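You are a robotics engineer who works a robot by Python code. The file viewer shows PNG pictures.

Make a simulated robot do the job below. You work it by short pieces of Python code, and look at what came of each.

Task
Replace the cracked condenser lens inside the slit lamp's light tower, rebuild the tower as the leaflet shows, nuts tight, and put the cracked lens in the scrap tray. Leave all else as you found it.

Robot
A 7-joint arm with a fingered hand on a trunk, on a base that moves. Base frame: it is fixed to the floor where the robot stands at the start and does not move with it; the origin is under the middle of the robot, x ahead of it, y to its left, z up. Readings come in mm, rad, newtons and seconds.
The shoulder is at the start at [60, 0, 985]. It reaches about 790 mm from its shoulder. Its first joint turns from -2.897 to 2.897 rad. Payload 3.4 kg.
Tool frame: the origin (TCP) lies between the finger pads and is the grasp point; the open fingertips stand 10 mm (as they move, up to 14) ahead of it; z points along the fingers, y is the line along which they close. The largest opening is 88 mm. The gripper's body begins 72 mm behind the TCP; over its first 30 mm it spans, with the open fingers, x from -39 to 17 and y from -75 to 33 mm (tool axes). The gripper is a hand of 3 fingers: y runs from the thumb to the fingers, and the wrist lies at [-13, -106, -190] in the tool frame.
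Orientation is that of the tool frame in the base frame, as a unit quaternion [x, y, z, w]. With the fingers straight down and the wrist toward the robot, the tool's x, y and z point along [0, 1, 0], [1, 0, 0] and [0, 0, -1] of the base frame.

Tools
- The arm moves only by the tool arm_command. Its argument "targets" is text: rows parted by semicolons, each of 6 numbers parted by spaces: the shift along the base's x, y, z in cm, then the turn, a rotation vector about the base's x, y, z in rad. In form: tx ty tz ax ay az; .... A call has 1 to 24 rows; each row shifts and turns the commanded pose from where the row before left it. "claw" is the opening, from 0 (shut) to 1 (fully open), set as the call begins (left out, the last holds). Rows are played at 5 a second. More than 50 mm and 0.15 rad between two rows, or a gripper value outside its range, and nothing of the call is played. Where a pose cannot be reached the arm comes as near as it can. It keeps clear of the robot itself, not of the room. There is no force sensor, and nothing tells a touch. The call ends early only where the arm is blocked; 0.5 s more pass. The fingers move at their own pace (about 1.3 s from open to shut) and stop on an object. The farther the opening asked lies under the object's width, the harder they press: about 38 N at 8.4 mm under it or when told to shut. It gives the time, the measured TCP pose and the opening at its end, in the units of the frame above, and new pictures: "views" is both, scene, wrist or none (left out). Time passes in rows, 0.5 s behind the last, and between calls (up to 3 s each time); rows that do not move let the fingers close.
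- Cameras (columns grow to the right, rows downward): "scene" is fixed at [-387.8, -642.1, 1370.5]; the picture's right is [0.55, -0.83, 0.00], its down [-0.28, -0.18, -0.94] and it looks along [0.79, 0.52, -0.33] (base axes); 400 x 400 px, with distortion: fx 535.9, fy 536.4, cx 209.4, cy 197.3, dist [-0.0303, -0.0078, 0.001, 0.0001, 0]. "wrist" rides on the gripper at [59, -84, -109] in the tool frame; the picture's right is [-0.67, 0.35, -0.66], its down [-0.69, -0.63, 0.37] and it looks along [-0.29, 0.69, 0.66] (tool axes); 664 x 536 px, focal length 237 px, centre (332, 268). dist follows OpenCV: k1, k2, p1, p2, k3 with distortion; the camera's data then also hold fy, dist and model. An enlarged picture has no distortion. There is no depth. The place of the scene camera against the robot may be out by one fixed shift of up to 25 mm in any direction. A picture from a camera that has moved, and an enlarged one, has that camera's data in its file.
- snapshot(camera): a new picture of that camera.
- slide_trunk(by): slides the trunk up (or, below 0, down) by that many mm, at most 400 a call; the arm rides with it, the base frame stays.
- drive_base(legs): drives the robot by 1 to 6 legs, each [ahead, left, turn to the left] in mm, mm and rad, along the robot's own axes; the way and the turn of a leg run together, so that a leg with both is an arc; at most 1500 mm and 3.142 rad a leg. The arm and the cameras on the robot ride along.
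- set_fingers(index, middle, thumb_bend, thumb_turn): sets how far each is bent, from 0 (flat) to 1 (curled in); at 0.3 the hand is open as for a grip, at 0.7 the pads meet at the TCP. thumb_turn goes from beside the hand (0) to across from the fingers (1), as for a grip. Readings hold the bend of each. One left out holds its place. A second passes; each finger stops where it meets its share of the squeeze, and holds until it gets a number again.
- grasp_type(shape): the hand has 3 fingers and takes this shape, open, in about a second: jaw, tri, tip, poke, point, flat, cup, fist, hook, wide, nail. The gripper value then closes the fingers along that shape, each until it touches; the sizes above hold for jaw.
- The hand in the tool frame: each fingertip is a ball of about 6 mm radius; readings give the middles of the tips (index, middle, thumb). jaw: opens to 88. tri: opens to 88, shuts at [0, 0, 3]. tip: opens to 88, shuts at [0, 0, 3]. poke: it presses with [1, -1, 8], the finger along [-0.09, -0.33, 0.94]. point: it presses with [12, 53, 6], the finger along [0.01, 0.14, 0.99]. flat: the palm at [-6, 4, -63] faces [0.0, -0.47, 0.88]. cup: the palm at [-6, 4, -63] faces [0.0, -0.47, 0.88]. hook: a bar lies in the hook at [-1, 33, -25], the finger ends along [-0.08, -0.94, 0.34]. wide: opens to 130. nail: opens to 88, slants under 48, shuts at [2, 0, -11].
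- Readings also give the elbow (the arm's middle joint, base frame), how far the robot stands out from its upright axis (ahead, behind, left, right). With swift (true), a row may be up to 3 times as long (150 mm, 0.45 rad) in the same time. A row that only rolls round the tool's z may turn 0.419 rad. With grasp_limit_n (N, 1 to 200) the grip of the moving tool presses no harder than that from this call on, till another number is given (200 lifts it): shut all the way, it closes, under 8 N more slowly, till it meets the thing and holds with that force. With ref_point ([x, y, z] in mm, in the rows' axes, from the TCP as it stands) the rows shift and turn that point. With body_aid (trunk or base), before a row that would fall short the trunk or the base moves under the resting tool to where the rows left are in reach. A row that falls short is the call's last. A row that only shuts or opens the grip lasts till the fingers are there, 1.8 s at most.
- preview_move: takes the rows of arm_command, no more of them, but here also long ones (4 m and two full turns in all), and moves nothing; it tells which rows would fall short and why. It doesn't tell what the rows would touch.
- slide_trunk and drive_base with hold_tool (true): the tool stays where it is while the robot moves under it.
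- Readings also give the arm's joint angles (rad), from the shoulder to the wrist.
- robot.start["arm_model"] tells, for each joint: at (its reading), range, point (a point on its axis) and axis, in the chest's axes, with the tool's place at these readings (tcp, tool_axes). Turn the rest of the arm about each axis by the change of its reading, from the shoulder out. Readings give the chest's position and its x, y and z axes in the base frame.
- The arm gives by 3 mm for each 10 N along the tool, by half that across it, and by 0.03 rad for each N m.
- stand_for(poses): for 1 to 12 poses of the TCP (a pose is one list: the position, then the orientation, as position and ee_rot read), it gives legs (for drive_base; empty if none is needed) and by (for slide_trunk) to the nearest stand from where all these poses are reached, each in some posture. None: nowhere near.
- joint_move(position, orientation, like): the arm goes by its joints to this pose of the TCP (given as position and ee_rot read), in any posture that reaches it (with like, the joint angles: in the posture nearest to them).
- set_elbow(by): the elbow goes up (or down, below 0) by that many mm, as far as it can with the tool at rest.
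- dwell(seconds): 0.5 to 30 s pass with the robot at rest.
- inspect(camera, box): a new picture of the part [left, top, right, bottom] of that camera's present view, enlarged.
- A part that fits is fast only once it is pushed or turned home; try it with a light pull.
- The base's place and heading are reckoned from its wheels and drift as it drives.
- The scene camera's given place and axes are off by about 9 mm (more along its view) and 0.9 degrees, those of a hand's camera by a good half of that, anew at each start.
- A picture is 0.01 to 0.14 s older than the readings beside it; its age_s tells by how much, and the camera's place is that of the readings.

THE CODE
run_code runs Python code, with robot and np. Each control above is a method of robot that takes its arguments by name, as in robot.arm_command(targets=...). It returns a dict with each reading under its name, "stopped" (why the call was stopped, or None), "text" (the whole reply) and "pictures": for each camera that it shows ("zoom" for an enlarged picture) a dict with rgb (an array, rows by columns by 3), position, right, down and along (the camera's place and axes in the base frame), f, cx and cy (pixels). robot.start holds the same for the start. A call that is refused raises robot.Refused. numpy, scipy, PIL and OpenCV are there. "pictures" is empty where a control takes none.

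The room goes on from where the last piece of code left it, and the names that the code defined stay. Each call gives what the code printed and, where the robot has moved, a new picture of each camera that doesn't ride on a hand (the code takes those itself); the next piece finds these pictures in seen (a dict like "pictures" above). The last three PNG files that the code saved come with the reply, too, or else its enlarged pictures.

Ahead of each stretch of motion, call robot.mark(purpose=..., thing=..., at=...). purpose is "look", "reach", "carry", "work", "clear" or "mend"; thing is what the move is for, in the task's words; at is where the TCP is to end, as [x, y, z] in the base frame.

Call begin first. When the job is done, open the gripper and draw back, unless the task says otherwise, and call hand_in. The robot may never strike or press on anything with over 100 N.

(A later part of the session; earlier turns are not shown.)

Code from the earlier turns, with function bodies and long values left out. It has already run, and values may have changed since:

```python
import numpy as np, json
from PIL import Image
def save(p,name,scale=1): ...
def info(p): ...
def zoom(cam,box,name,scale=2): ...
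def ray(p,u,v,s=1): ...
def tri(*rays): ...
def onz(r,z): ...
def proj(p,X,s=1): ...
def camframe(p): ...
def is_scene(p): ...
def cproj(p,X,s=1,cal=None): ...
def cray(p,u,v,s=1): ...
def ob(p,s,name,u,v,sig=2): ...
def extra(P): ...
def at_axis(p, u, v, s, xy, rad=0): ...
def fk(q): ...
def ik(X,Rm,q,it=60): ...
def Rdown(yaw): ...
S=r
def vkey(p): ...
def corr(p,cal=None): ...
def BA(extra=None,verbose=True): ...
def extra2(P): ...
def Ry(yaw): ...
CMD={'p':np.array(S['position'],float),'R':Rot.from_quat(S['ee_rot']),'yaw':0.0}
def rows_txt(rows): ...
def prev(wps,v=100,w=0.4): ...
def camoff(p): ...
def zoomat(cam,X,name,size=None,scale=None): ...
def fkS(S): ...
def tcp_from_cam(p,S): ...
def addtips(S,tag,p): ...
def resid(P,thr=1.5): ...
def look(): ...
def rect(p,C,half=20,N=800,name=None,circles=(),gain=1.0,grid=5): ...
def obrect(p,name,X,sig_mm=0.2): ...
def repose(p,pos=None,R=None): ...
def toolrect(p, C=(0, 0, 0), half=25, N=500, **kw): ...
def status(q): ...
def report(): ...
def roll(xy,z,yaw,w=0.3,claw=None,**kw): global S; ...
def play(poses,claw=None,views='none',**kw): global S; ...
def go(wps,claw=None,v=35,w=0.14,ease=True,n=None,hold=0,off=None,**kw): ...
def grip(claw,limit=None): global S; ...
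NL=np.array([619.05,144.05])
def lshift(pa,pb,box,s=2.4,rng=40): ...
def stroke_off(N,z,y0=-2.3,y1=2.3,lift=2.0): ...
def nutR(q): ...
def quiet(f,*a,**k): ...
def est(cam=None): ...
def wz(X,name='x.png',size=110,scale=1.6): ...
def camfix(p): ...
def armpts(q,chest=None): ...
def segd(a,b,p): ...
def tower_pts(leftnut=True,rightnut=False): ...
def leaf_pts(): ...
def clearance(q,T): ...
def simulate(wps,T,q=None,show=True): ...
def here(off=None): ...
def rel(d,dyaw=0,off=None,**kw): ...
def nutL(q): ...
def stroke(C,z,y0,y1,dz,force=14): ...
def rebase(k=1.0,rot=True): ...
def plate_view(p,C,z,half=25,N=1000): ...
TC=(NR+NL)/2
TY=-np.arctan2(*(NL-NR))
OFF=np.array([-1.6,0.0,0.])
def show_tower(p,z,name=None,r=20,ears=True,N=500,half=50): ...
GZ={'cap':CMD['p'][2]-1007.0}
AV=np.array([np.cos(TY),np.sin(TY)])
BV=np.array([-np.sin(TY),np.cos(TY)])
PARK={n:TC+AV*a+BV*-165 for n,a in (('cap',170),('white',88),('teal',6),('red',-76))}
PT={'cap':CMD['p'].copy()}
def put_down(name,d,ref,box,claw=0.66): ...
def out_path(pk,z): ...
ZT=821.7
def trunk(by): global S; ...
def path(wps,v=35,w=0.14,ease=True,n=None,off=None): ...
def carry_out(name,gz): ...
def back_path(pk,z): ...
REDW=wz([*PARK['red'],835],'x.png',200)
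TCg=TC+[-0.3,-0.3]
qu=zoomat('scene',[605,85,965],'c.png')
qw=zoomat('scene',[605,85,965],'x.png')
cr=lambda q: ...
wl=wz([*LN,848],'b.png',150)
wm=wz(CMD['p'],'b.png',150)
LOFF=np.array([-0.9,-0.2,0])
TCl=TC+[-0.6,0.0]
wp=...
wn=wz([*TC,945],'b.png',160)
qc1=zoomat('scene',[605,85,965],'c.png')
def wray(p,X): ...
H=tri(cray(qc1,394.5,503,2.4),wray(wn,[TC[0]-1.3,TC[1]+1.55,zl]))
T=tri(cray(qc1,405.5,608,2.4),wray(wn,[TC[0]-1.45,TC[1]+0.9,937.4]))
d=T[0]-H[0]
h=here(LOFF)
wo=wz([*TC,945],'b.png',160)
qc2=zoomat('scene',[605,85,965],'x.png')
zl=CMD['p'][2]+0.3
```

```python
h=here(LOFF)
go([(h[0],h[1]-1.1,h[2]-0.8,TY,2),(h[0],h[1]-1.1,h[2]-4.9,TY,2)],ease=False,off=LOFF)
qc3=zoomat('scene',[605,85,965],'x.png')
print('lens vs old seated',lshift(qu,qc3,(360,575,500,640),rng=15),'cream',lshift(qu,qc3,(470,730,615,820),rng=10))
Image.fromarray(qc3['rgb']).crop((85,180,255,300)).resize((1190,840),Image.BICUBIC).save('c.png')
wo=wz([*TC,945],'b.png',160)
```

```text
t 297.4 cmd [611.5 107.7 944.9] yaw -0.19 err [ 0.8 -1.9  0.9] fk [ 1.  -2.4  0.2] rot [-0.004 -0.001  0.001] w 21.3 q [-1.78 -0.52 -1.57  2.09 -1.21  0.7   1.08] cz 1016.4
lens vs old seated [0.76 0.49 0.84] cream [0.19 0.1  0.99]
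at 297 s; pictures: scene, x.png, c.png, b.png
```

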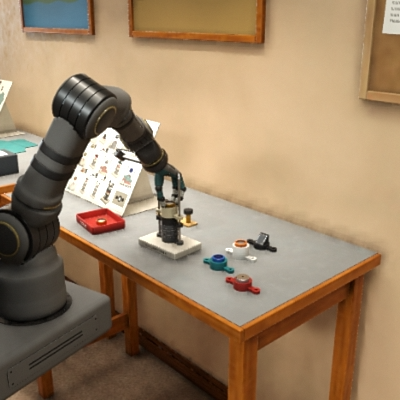

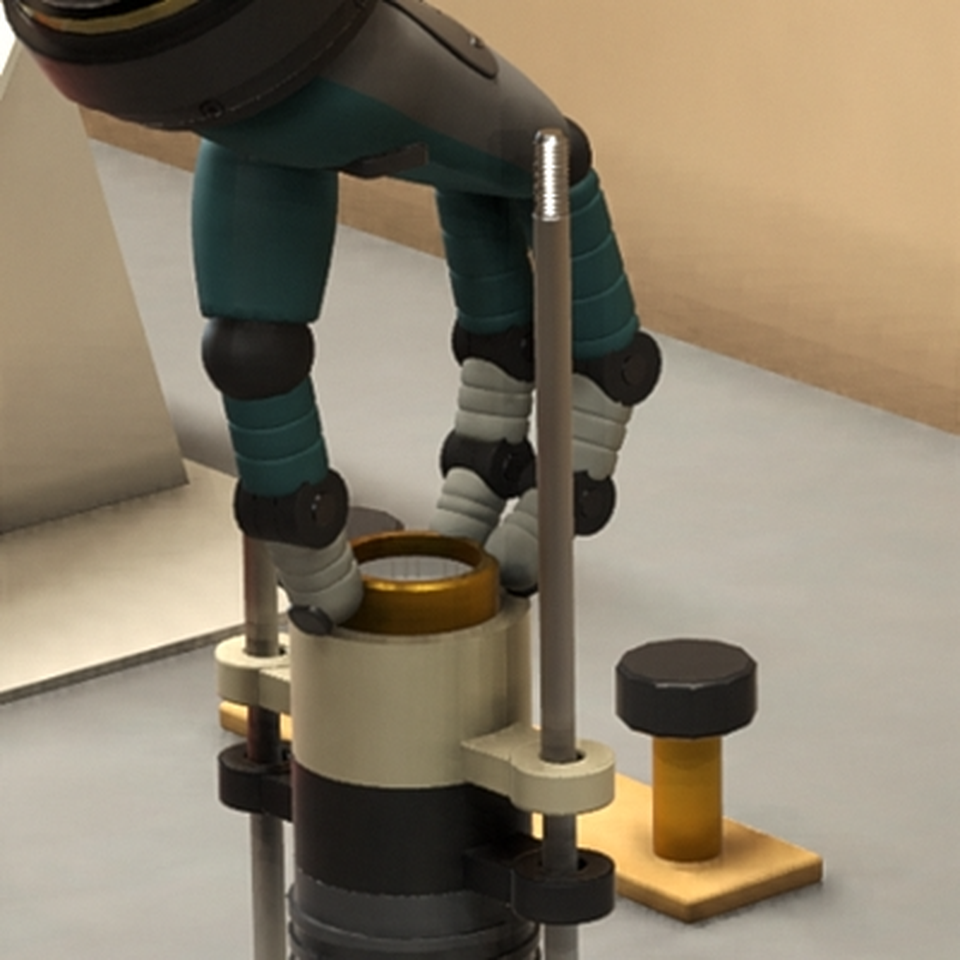

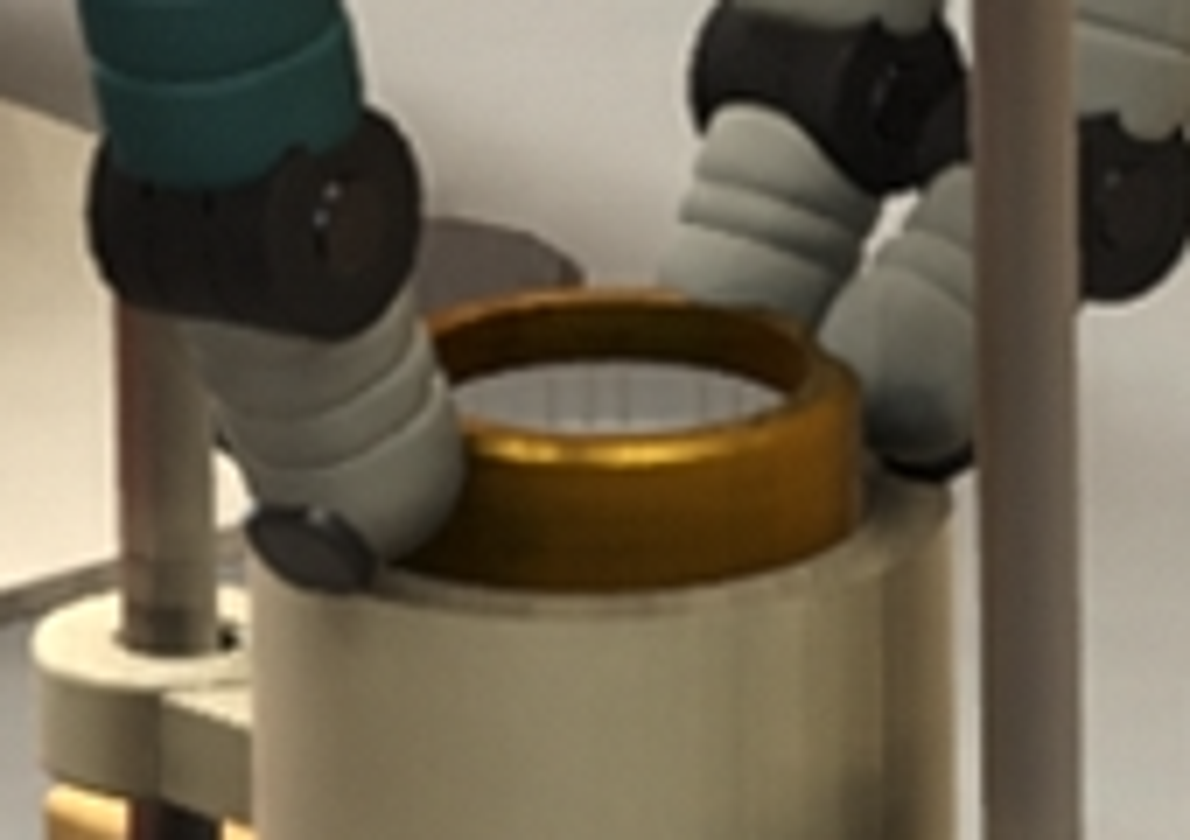

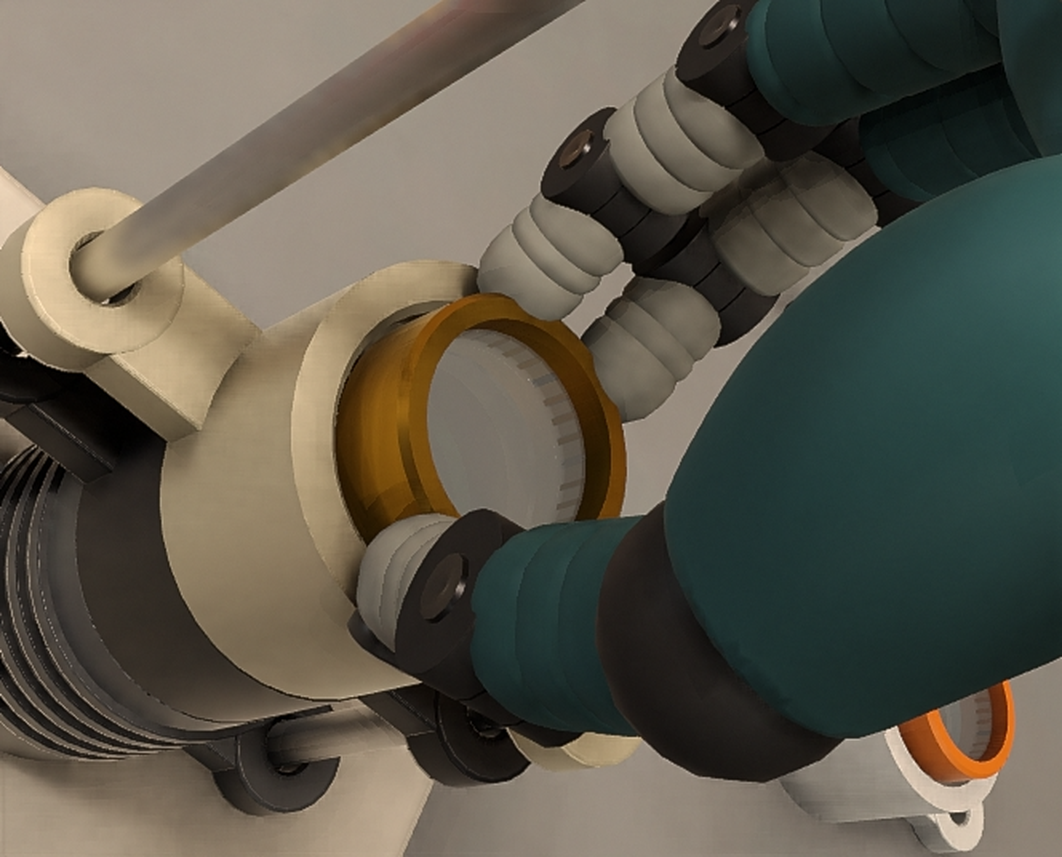

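```python
robot.mark(purpose='clear',thing='new lens in the cream ring',at=[*TC,1050])
grip(0.46)
rebase()
qc4=zoomat('scene',[605,85,965],'x.png')
print('lens vs old seated',lshift(qw,qc4,(360,540,500,640),rng=15),'cream',lshift(qw,qc4,(470,730,615,820),rng=10))
cr=lambda q: np.array(Image.fromarray(q['rgb']).crop((105,205,235,285)).resize((650,400),Image.BICUBIC))
Image.fromarray(np.hstack([cr(qw),cr(qc4)])).save('c.png')
wo=wz([*TC,945],'b.png',160)
print(PT)
Image.fromarray(np.hstack([rect(REDW,[*PARK['red'],ZT+17.8],50,600,circles=[20.7],gain=1.5,grid=10),rect(REDW,[*PARK['red'],ZT+7.5],50,600,gain=1.5,grid=10,circles=[(*(PARK['red']+BV*38),4)])])).save('a.png')
```

```text
t 298.7 cmd [611.5 107.7 944.9] yaw -0.19 err [ 1.2 -2.9  0.2] fk [ 1.3 -3.4 -0.3] rot [-0.004 -0.001  0.001] w 41.2 q [-1.78 -0.52 -1.57  2.09 -1.21  0.7   1.08] cz 1016.3
   tips [[4.7, 25.6, 2.4], [-9.5, 26.2, 3.5], [-1.2, -27.9, 2.3]]
rebase [ 0.8 -2.7 -0.1] [-0.005 -0.001 -0.   ] -> [612.3 105.  944.8]
lens vs old seated [0.47 0.1  0.88] cream [0.19 0.1  0.99]
{'cap': array([747.91700521, -86.42949973, 830.2504    ]), 'white': array([665.5082085 , -71.55428807, 844.00726803]), 'teal': array([586.43238087, -55.69131909, 835.89571453]), 'red': array([ 528.59068394, -151.47568862,  833.00318821])}
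at 299 s; pictures: scene, c.png, b.png, a.png
```

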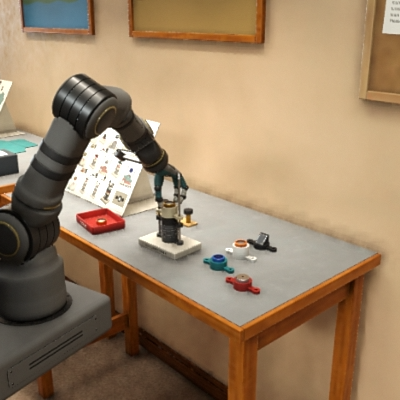

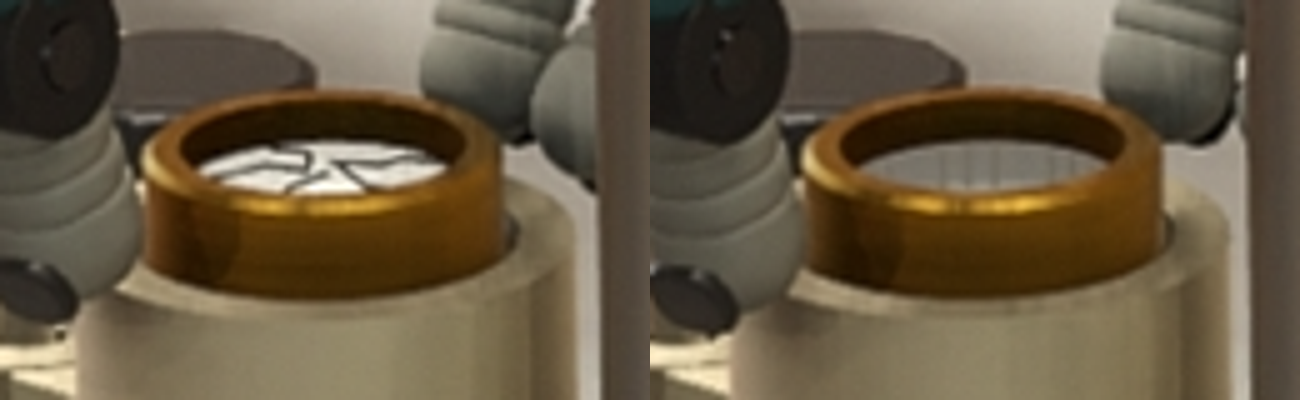

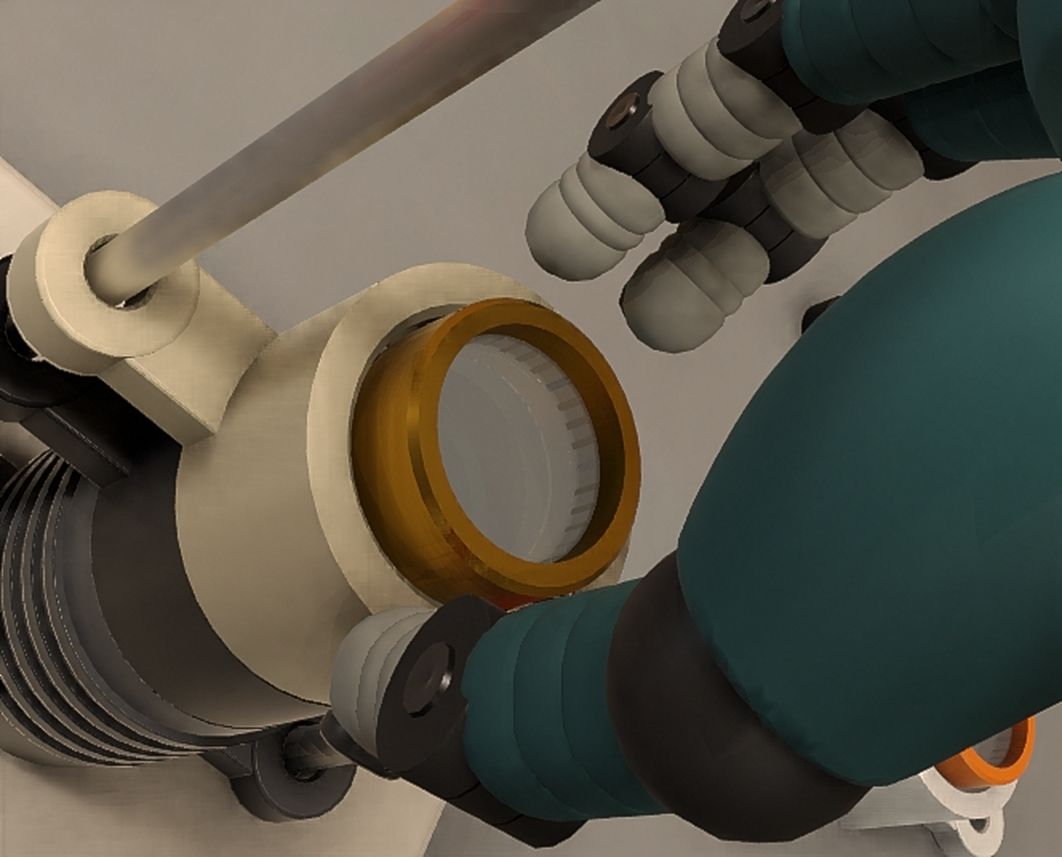

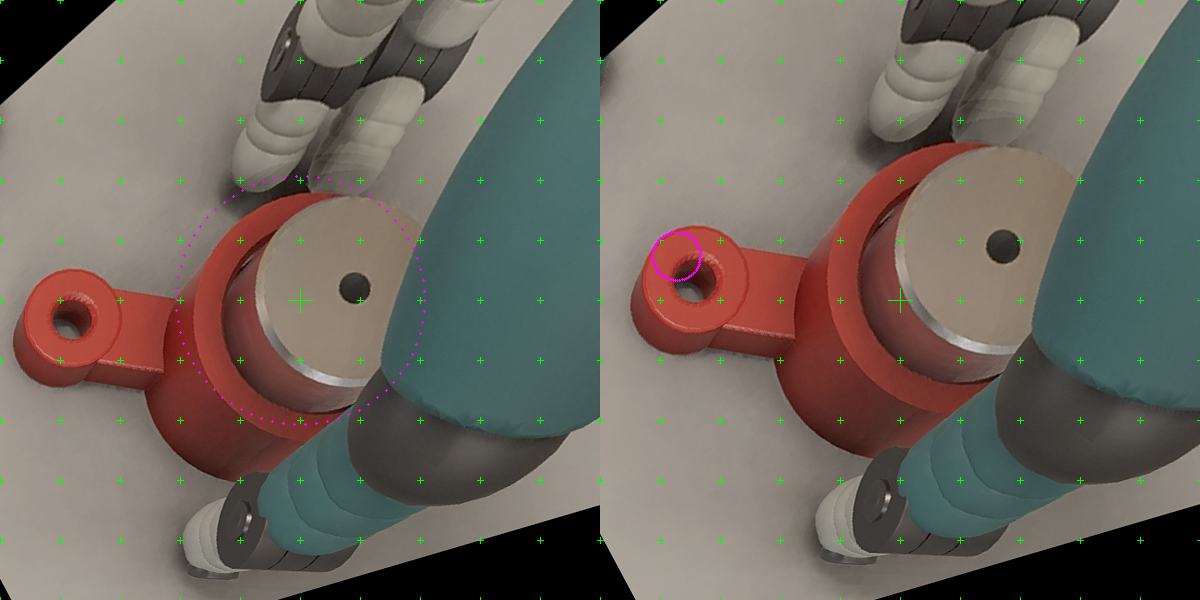

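```python
def to_park(name,xy,yaw,z,claw=0.66):
    pk=np.array(xy); h=here()
    robot.mark(purpose='reach',thing=name+' ring',at=[*pk,z-14])
    wp=[(*TCg,h[2]+20,TY,14),(*TCg,1040,TY,24),(*(TCg-BV*8),1052,TY,20),(*(TC+(pk-TC)@AV*0.15*AV-BV*90),1052,TY),(*(TC+(pk-TC)*0.93),965,yaw),(*pk,z+35,yaw),(*pk,z,yaw,20)]
    if h[2]+20>1040: wp=wp[1:]
    simulate(wp,tower_pts(False))
    go(wp,v=34,claw=claw)
    rebase()
RP=PARK['red']+[-2.0,-3.3]
to_park('red',RP,-0.17,848)
wp1=wz([*RP,835],'b.png',190)
qd1=zoomat('scene',[*RP,840],'c.png')
Image.fromarray(np.hstack([rect(wp1,[*RP,ZT+25.2],50,600,circles=[15],gain=1.5,grid=10),rect(wp1,[*RP,ZT+7.5],50,600,gain=1.5,grid=10,circles=[(*(RP+38*np.array([0.169,0.986])),4)])])).save('a.png')
```

```text
{'fore': 104, 'wrist': 88, 'hand': 15, 'cam': 33} end elbow [ 122. -123. 1117.] [-1.19 -1.16 -1.7   2.04 -1.44  0.65  0.3 ]
t 303.0 cmd [ 528.2 -154.1  848. ] yaw -0.17 err [-0.   1.  -0.7] fk [-0.5  0.1  0.7] rot [ 0.01  -0.002 -0.001] w 59.1 q [-1.19 -1.16 -1.7   2.04 -1.42  0.65  0.3 ] cz 1016.7
rebase [-0.7  0.9 -0. ] [ 0.009 -0.003 -0.003] -> [ 527.6 -153.2  848. ]
at 303 s; pictures: scene, b.png, c.png, a.png
```

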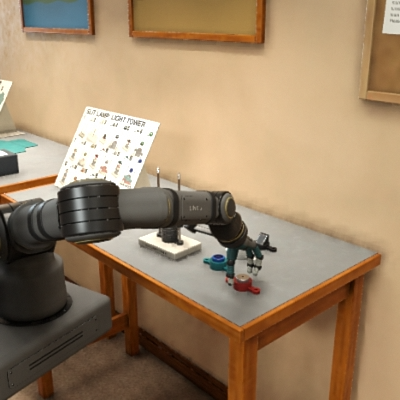

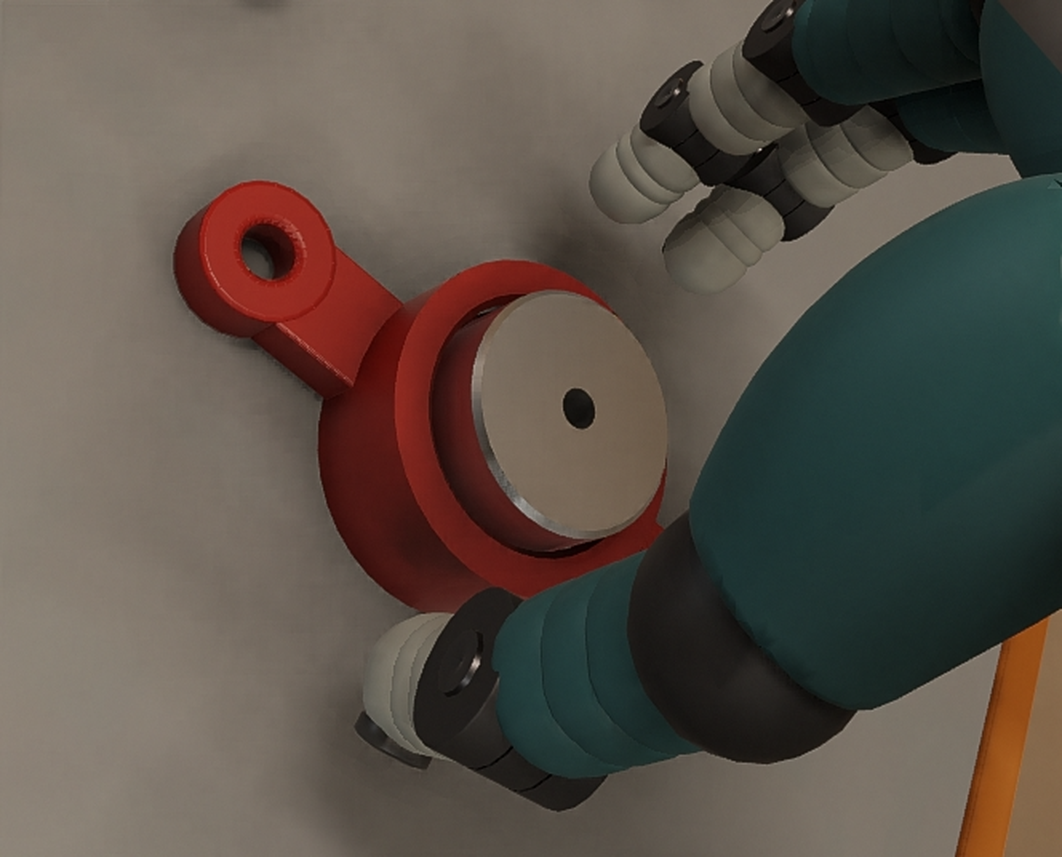

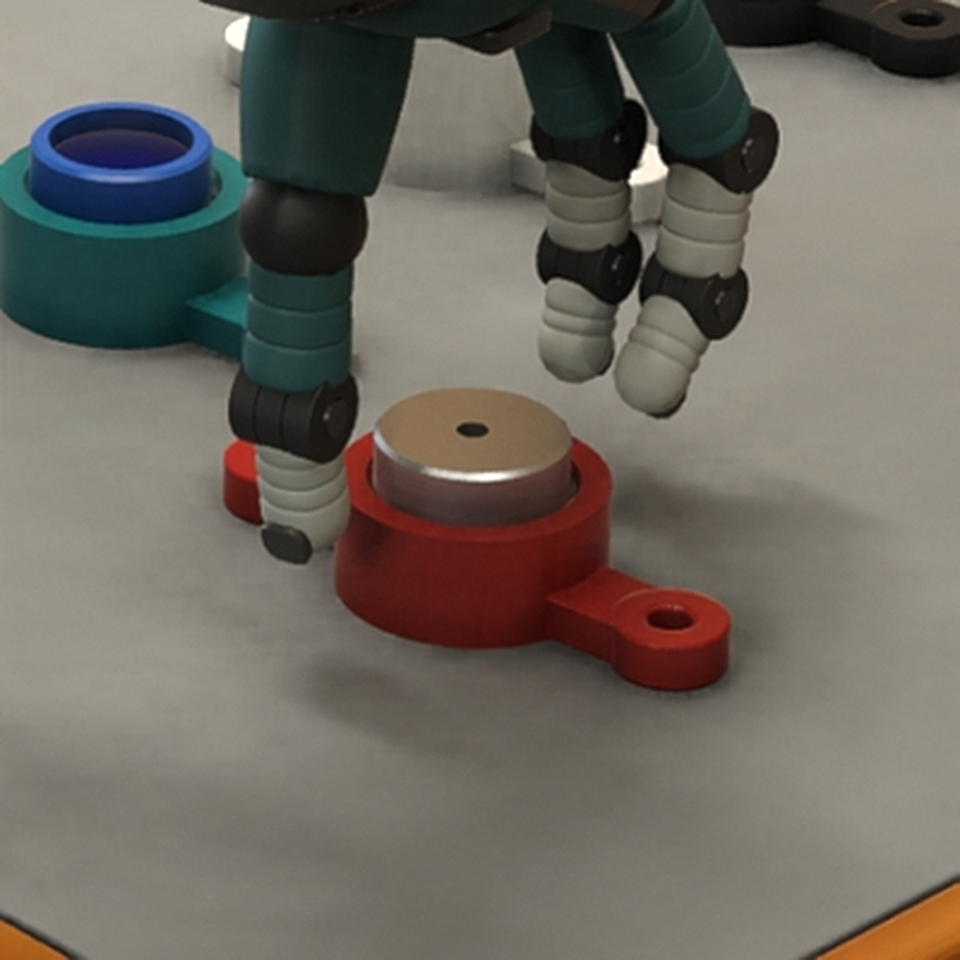

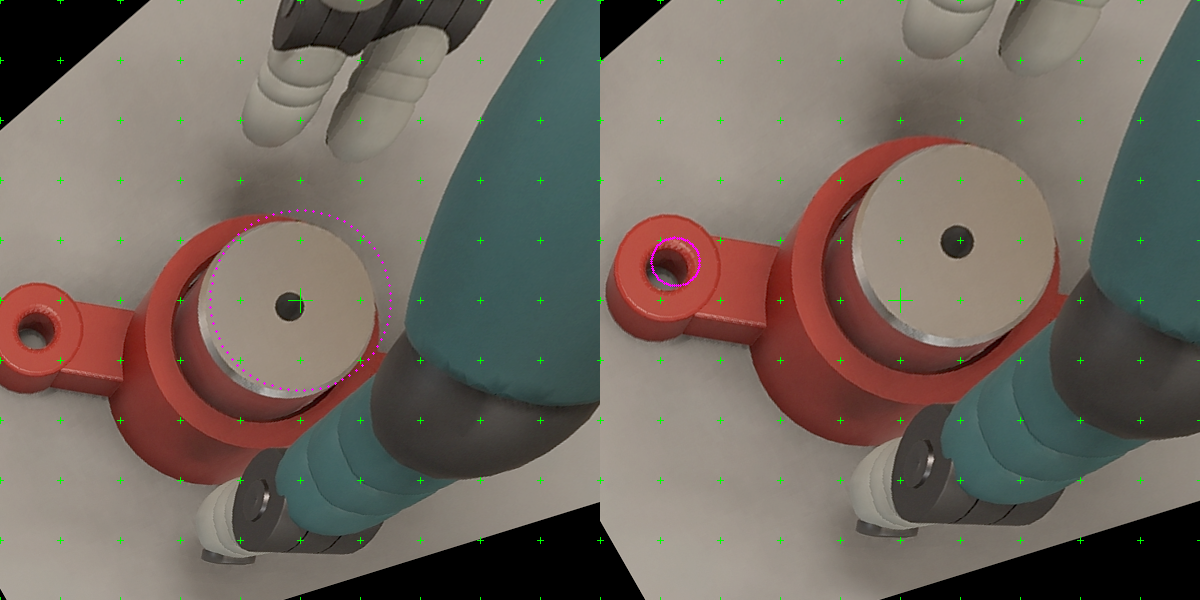

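```python
X,e=tri(cray(qd1,472.5,429.5,2.4),cray(wp1,579,408.5,1.6)); print(X,e)
zb=X[2]-25.2; print('bottom',zb)
go([(X[0],X[1],zb+13.8,-0.172)],v=6)
rebase(); print(here()[:2]-X[:2])
if np.linalg.norm(here()[:2]-X[:2])>0.9: go([(X[0],X[1],zb+13.8,-0.172)],claw=0.0,n=1,hold=4,grasp_limit_n=14)
else: grip(0.0,14)
rebase(); GZ['red']=CMD['p'][2]-zb; print(GZ)
wq=wz([*RP,835],'b.png',190)
Image.fromarray(np.hstack([toolrect(wq,(0,0,7.5-GZ['red']),50,600,gain=1.5,grid=10,circles=[(0,38-1.6,4)]),toolrect(wq,(0,0,25.2-GZ['red']),50,600,gain=1.5,grid=10)])).save('a.png')
```

```text
[ 527.1 -154.1  847.5] [0.6, 0.6]
bottom 822.3
t 303.8 cmd [ 527.4 -152.5  836.1] yaw -0.17 err [ 1.7 -1.3  0.6] fk [ 0.4 -1.2  1.4] rot [-0.004 -0.001  0.001] w 59.1 q [-1.2  -1.15 -1.74  2.05 -1.47  0.62  0.33] cz 1016.7
rebase [ 0.2 -0.9  0.7] [-0.004 -0.002  0.   ] -> [ 527.6 -153.4  836.8]
[ 0.20467342 -0.87852965]
t 305.3 cmd [ 527.4 -152.5  836.1] yaw -0.17 err [ 1.  -0.9 -0.4] fk [ 0.  -1.9 -0.2] rot [-0.004 -0.001 -0.002] w 35.0 q [-1.2  -1.15 -1.74  2.05 -1.48  0.61  0.34] cz 1016.7
rebase [-0.  -1.4 -0.5] [-0.004 -0.001 -0.002] -> [ 527.4 -153.9  835.6]
{'cap': np.float64(6.96835211752591), 'white': np.float64(23.411629824562965), 'teal': np.float64(13.342093780749337), 'red': np.float64(13.267498761260185)}
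at 305 s; pictures: scene, b.png, a.png
```

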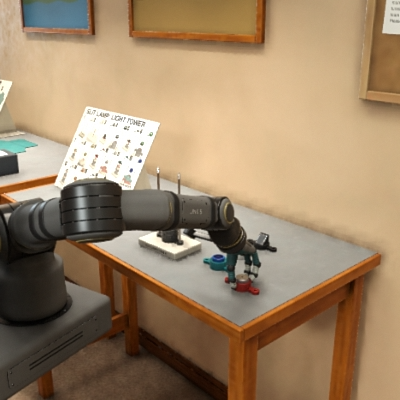

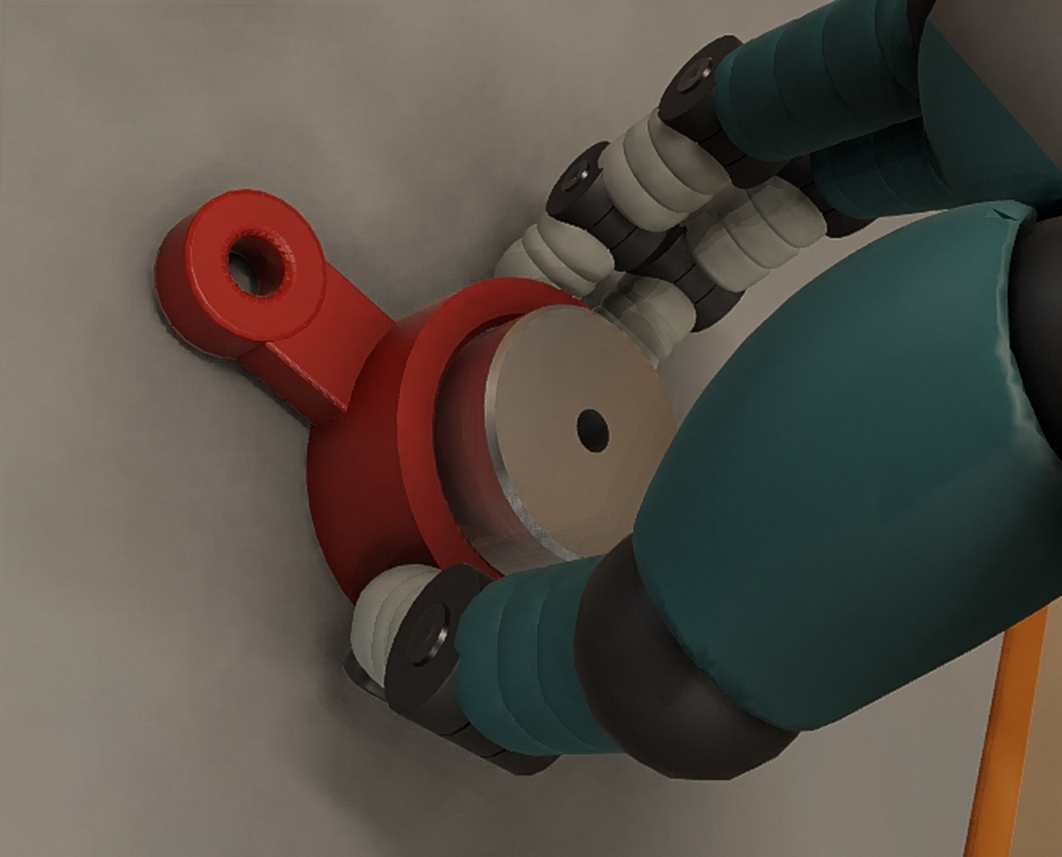

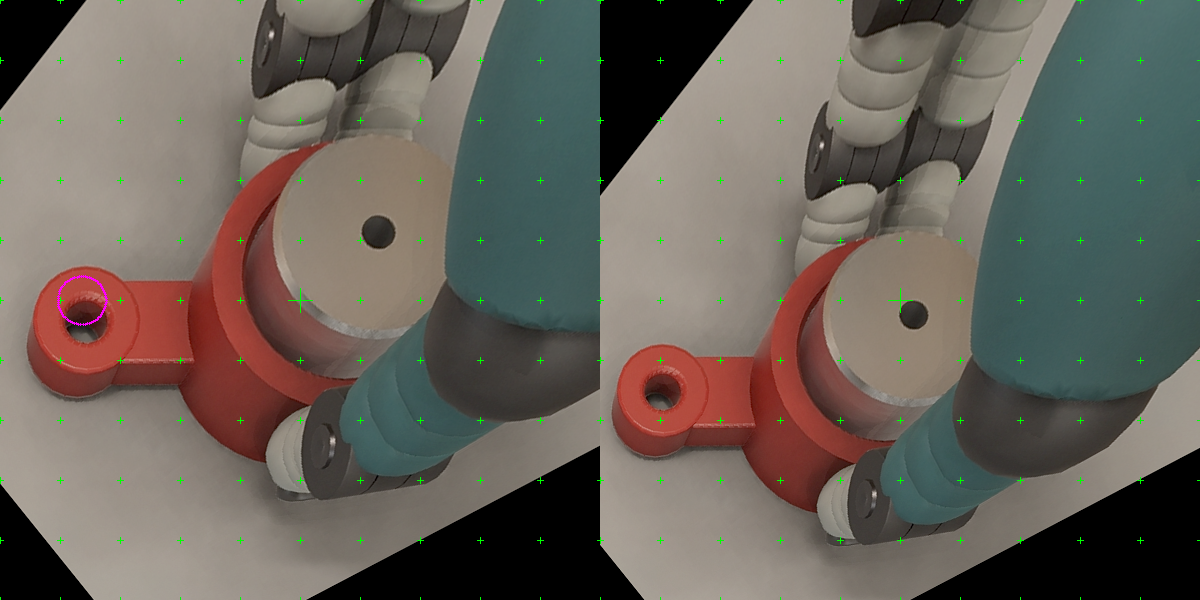

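```python
def to_rods(name,pk,off,yaw,gap=6):
    z=1028.8+gap+GZ[name]; pk=np.array(pk); h=here(off)
    robot.mark(purpose='carry',thing=name+' ring onto the rods',at=[*TC,z-gap-(1028.8-ZB[name])])
    wp=[(h[0],h[1],h[2]+40,CMD['yaw'],16),(*(TC+(pk-TC)*0.93),965,yaw),(*(TC+(pk-TC)@AV*0.15*AV-BV*100),z+12,yaw),(*(TCg-BV*6),z+10,yaw,26),(*TCg,z,yaw,8)]
    simulate(wp,tower_pts(False))
    go(wp,v=30,off=off)
    rebase()
ZB={'red':937.3,'teal':955.0,'white':974.6,'cap':1007.0}
ROFF=np.array([-2.3,-2.5,0]); TCg=TC+[-0.5,0.0]
to_rods('red',RP,ROFF,TY-0.018)
def hover_pics(name):
    ze=CMD['p'][2]-GZ[name]+7.5
    a=wz([*(NL*0.6+TC*0.4),ze-8],'b.png',170)
    q=zoomat('scene',[608,97,1035],'x.png')
    u,v=cproj(q,[*TC,1036]); u=int(u); v=int(v)
    Image.fromarray(q['rgb']).crop((u-100,v-70,u+100,v+60)).resize((1200,780),Image.BICUBIC).save('c.png')
    Image.fromarray(np.hstack([rect(a,[*NL,ze],12.5,500,circles=[8.7,4],gain=1.5),rect(a,[*NL,1013.6],12.5,500,circles=[3],gain=1.5)])).save('a.png')
    print('ear plane',ze)
    return a,q,(u-100,v-70),ze
wr,qe1,org,ze=hover_pics('red')
```

```text
{'fore': 180, 'wrist': 164, 'hand': 93, 'cam': 111} end elbow [ 221.   -9. 1246.] [-1.65 -0.53 -1.29  1.87 -0.99  0.98  0.86]
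t 309.3 cmd [ 614.1  108.4 1048.1] yaw -0.21 err [ 1.4  0.  -0.9] fk [ 0.9 -0.8  0.4] rot [0.005 0.004 0.003] w 33.2 q [-1.67 -0.55 -1.3   1.86 -1.    0.99  0.86] cz 1016.8
rebase [ 0.6  0.2 -0.5] [0.004 0.002 0.003] -> [ 614.7  108.6 1047.6]
ear plane 1041.813347343771
at 309 s; pictures: scene, x.png, c.png, a.png
```

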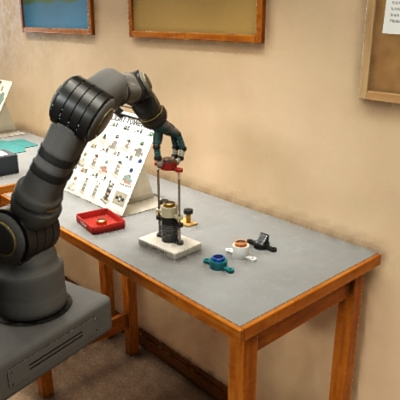

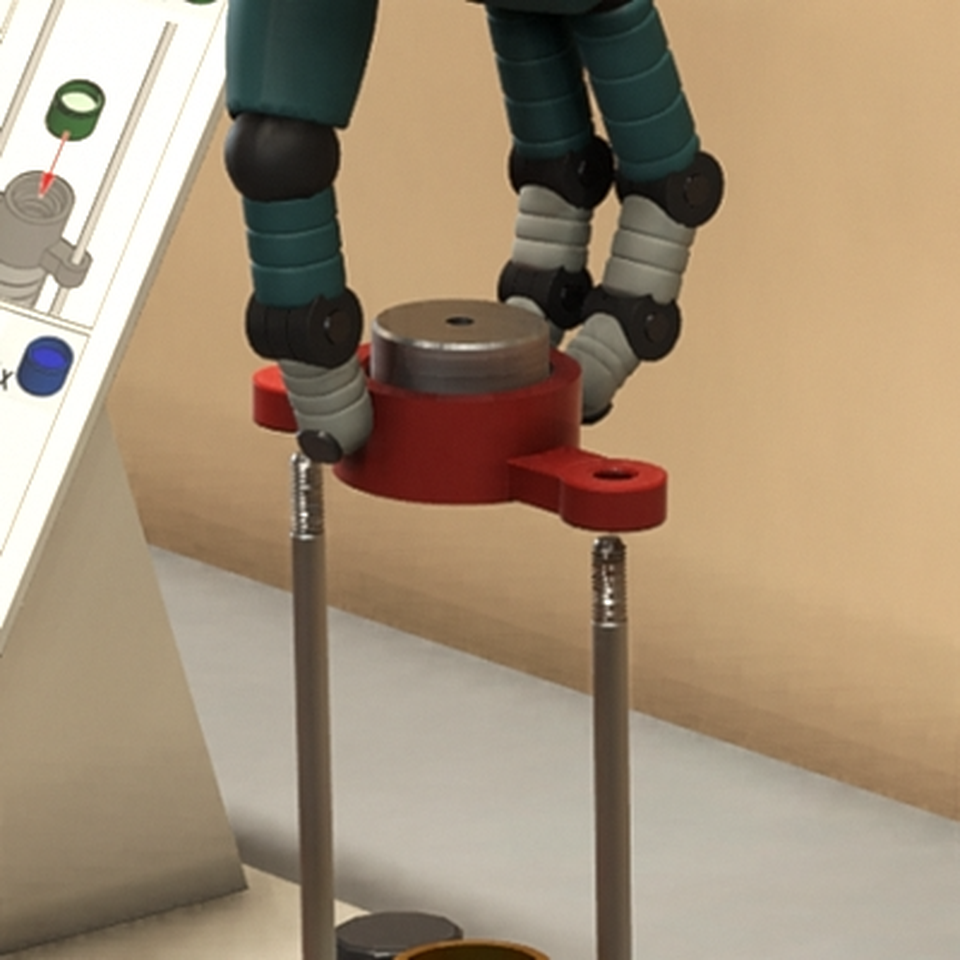

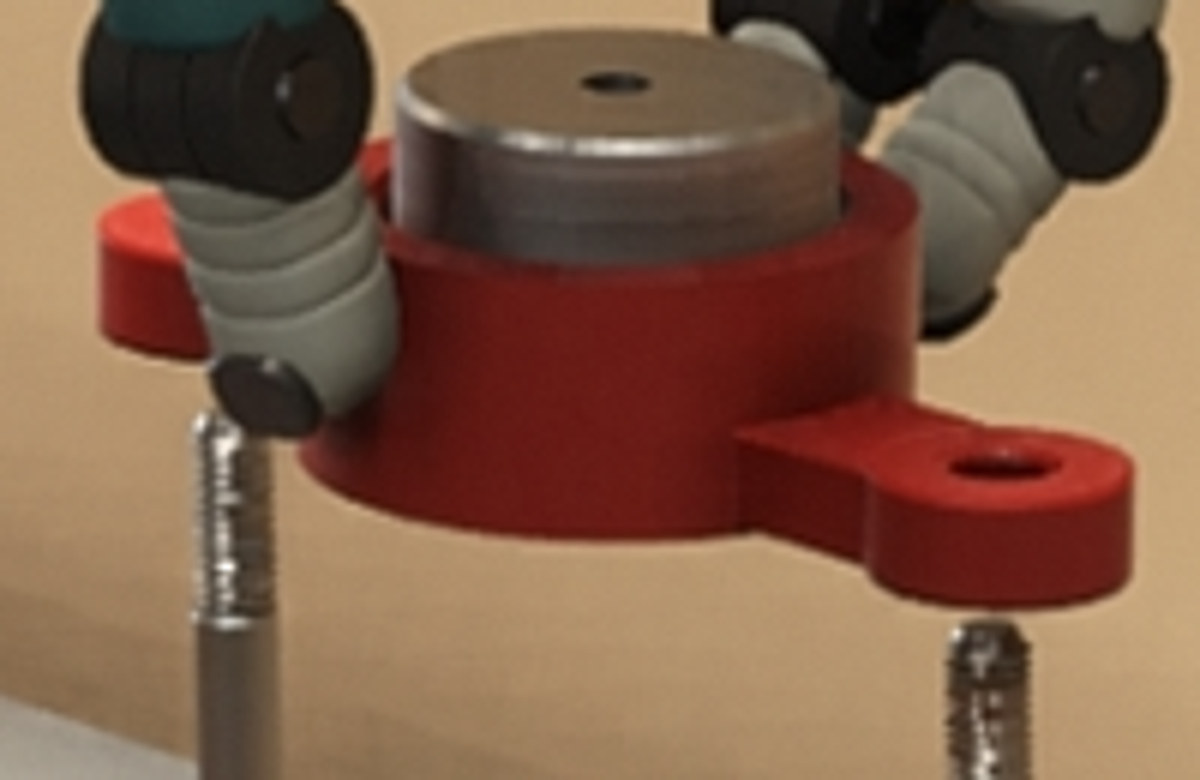

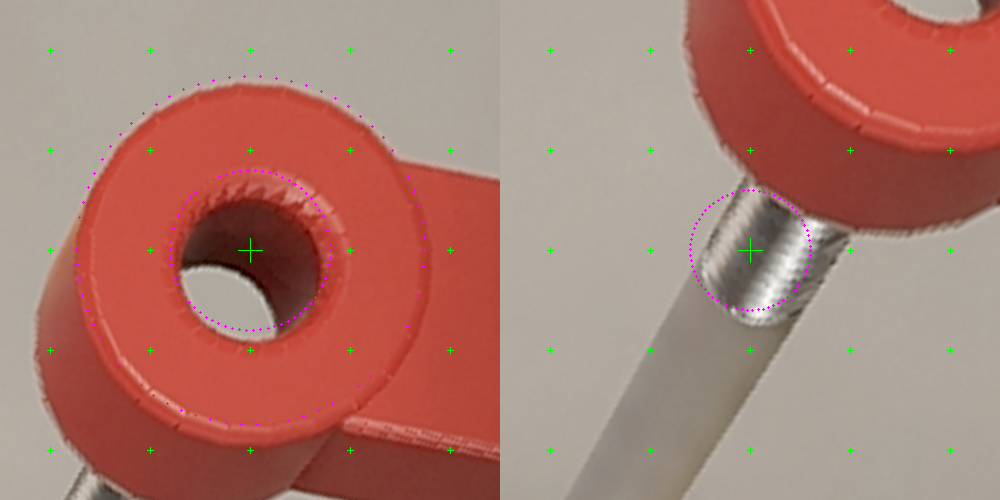

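```python
h=here(ROFF); y1=CMD['yaw']-0.013
go([(h[0]-0.9,h[1]-0.1,h[2]-2,y1,2.5),(h[0]-0.9,h[1]-0.1,h[2]-16,y1,3.5)],ease=False,off=ROFF)
rebase()
def thread_pics(name,ref):
    ze=CMD['p'][2]-GZ[name]+7.2
    a=wz([*(NL*0.6+TC*0.4),ze],'b.png',170)
    q=zoomat('scene',[608,97,CMD['p'][2]-5],'c.png')
    Image.fromarray(np.hstack([toolrect(ref,(20,0,7.2-GZ[name]),35,550,gain=1.5),toolrect(a,(20,0,7.2-GZ[name]),35,550,gain=1.5)])).save('a.png')
    return a,q
ws,qe2=thread_pics('red',wr)
```

```text
t 310.6 cmd [ 613.8  108.5 1031.6] yaw -0.22 err [0.2 2.6 0.8] fk [0.2 0.8 1.4] rot [ 0.     0.    -0.002] w 33.5 q [-1.67 -0.53 -1.33  1.9  -1.02  0.94  0.9 ] cz 1016.8
rebase [-0.2  1.8  1.2] [ 0.002  0.    -0.003] -> [ 613.6  110.2 1032.8]
at 311 s; pictures: scene, b.png, c.png, a.png
```

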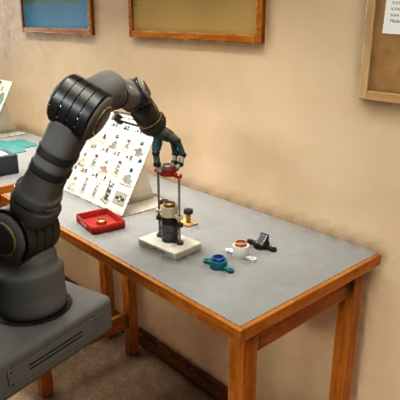

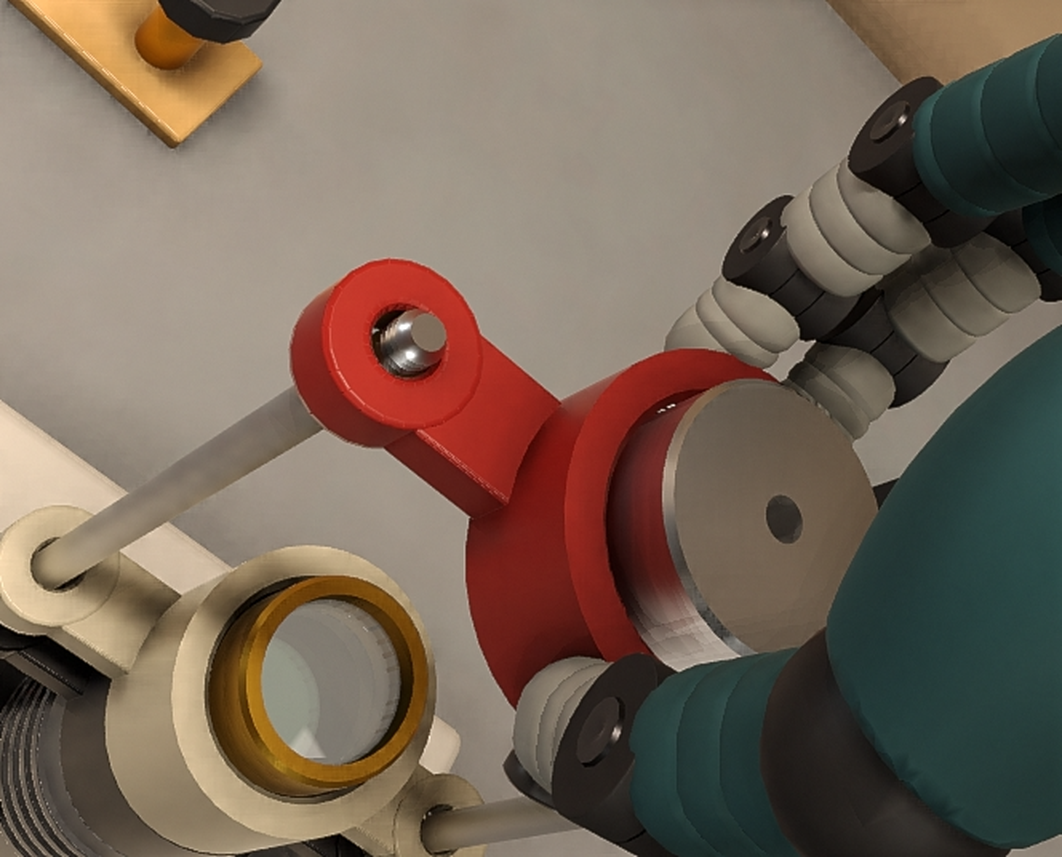

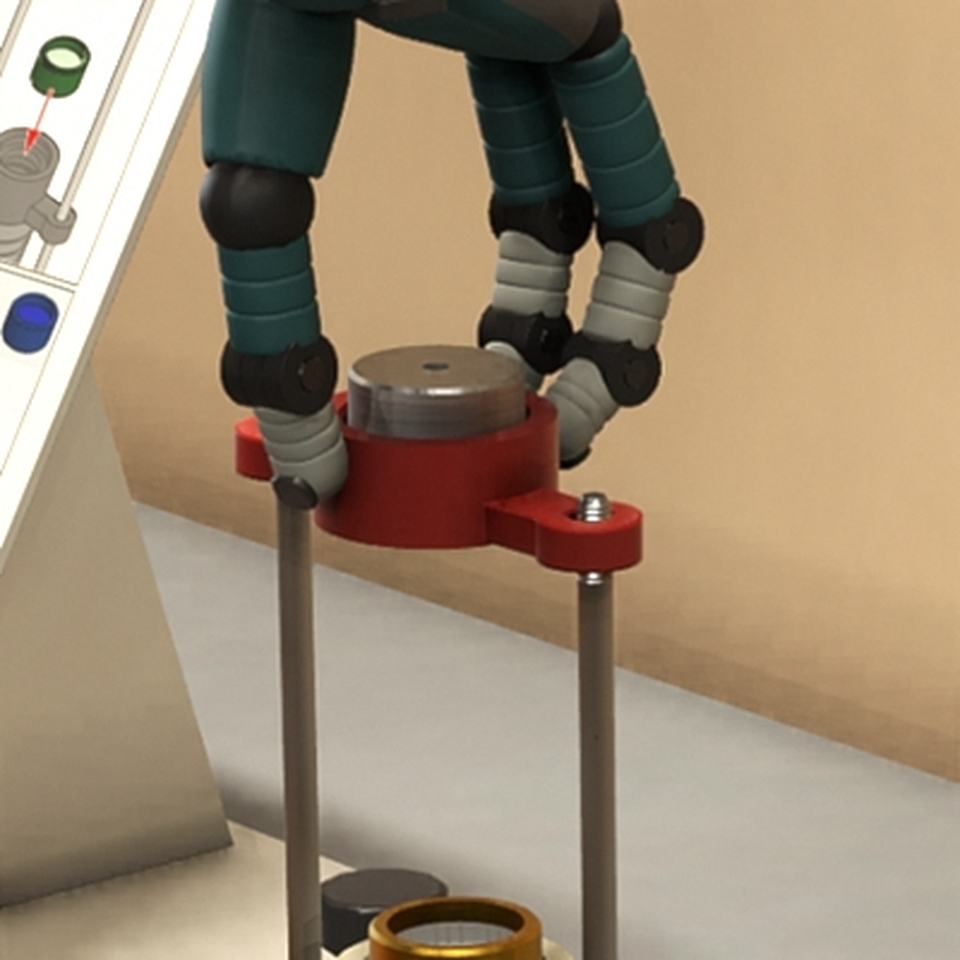

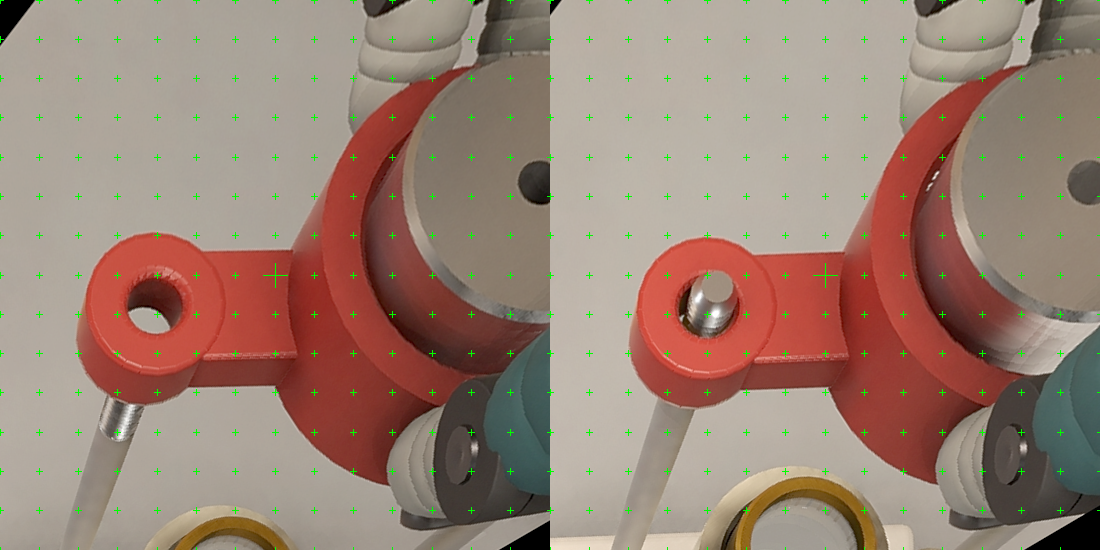

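```python
print(CMD['p'],CMD['yaw'],OFF,ROFF,GZ,ZB,PT,PARK)
print(S['position'] if 'position' in S else S.keys())
q=zoomat('scene',[605,85,1010],'a.png')
```

```text
[ 613.58081804  110.23111283 1032.8208    ] -0.2265740059895206 [-1.6  0.   0. ] [-2.3 -2.5  0. ] {'cap': np.float64(6.96835211752591), 'white': np.float64(23.411629824562965), 'teal': np.float64(13.342093780749337), 'red': np.float64(13.267498761260185)} {'red': 937.3, 'teal': 955.0, 'white': 974.6, 'cap': 1007.0} {'cap': array([747.91700521, -86.42949973, 830.2504    ]), 'white': array([665.5082085 , -71.55428807, 844.00726803]), 'teal': array([586.43238087, -55.69131909, 835.89571453]), 'red': array([ 528.59068394, -151.47568862,  833.00318821])} {'cap': array([746.51638529, -88.11411882]), 'white': array([666.06764251, -72.23961774]), 'teal': array([585.61889973, -56.36511665]), 'red': array([ 529.97283444, -152.40945755])}
[614.0, 111.1, 1032.4]
at 311 s; pictures: a.png
```

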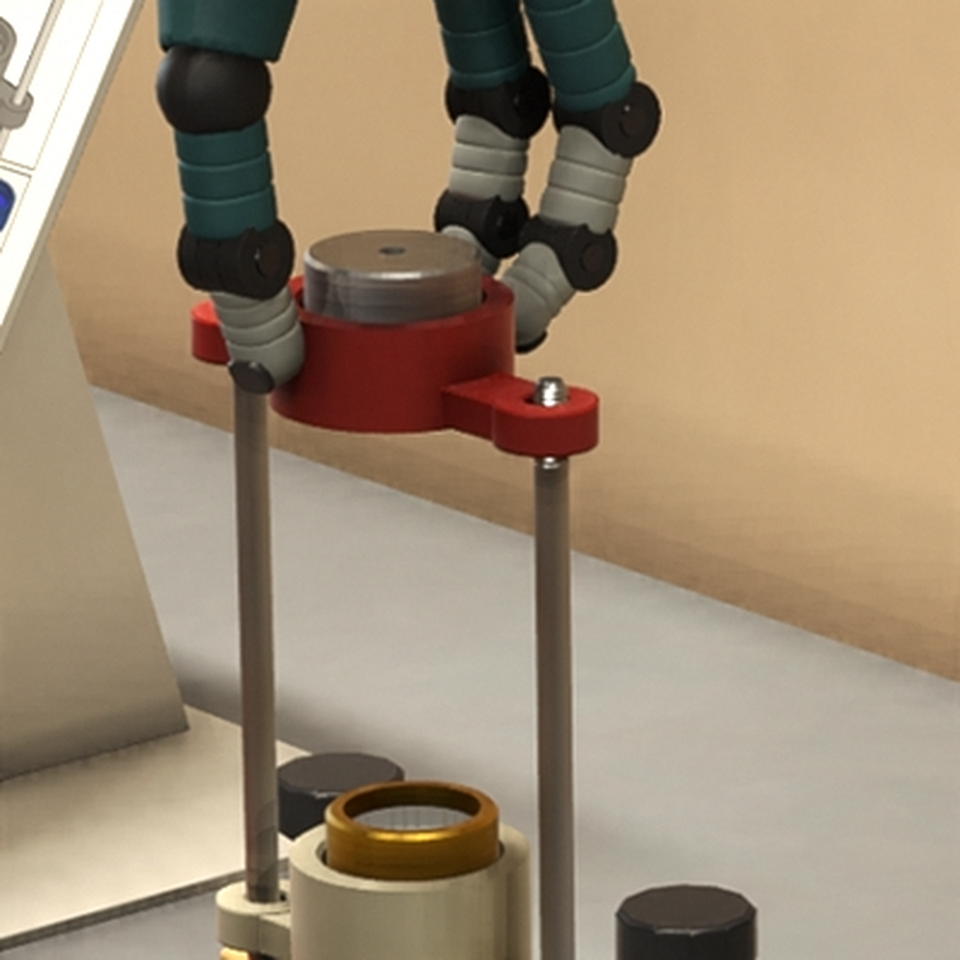

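```python
h=here(ROFF); print(h)
y=CMD['yaw']
go([(h[0]+0.3,h[1]-1.2,h[2]-8,y,4),(h[0]+0.3,h[1]-1.2,975,y,9),(h[0]+0.3,h[1]-1.2,962,y,5)],off=ROFF,v=9)
rebase()
q=zoomat('scene',[605,85,955],'a.png'); a=wz([*TC,950],'b.png',170)
```

```text
[ 610.62804051  108.55149915 1032.81914856]
t 313.3 cmd [613.9 109.  962. ] yaw -0.23 err [-0.8 -0.4 -1.3] fk [-0.3 -0.5 -0.7] rot [ 0.003 -0.     0.001] w 33.3 q [-1.76 -0.5  -1.53  2.06 -1.15  0.74  1.07] cz 1016.8
rebase [-0.9  0.  -1.1] [0.002 0.    0.001] -> [613.  109.1 960.9]
at 313 s; pictures: scene, a.png, b.png
```

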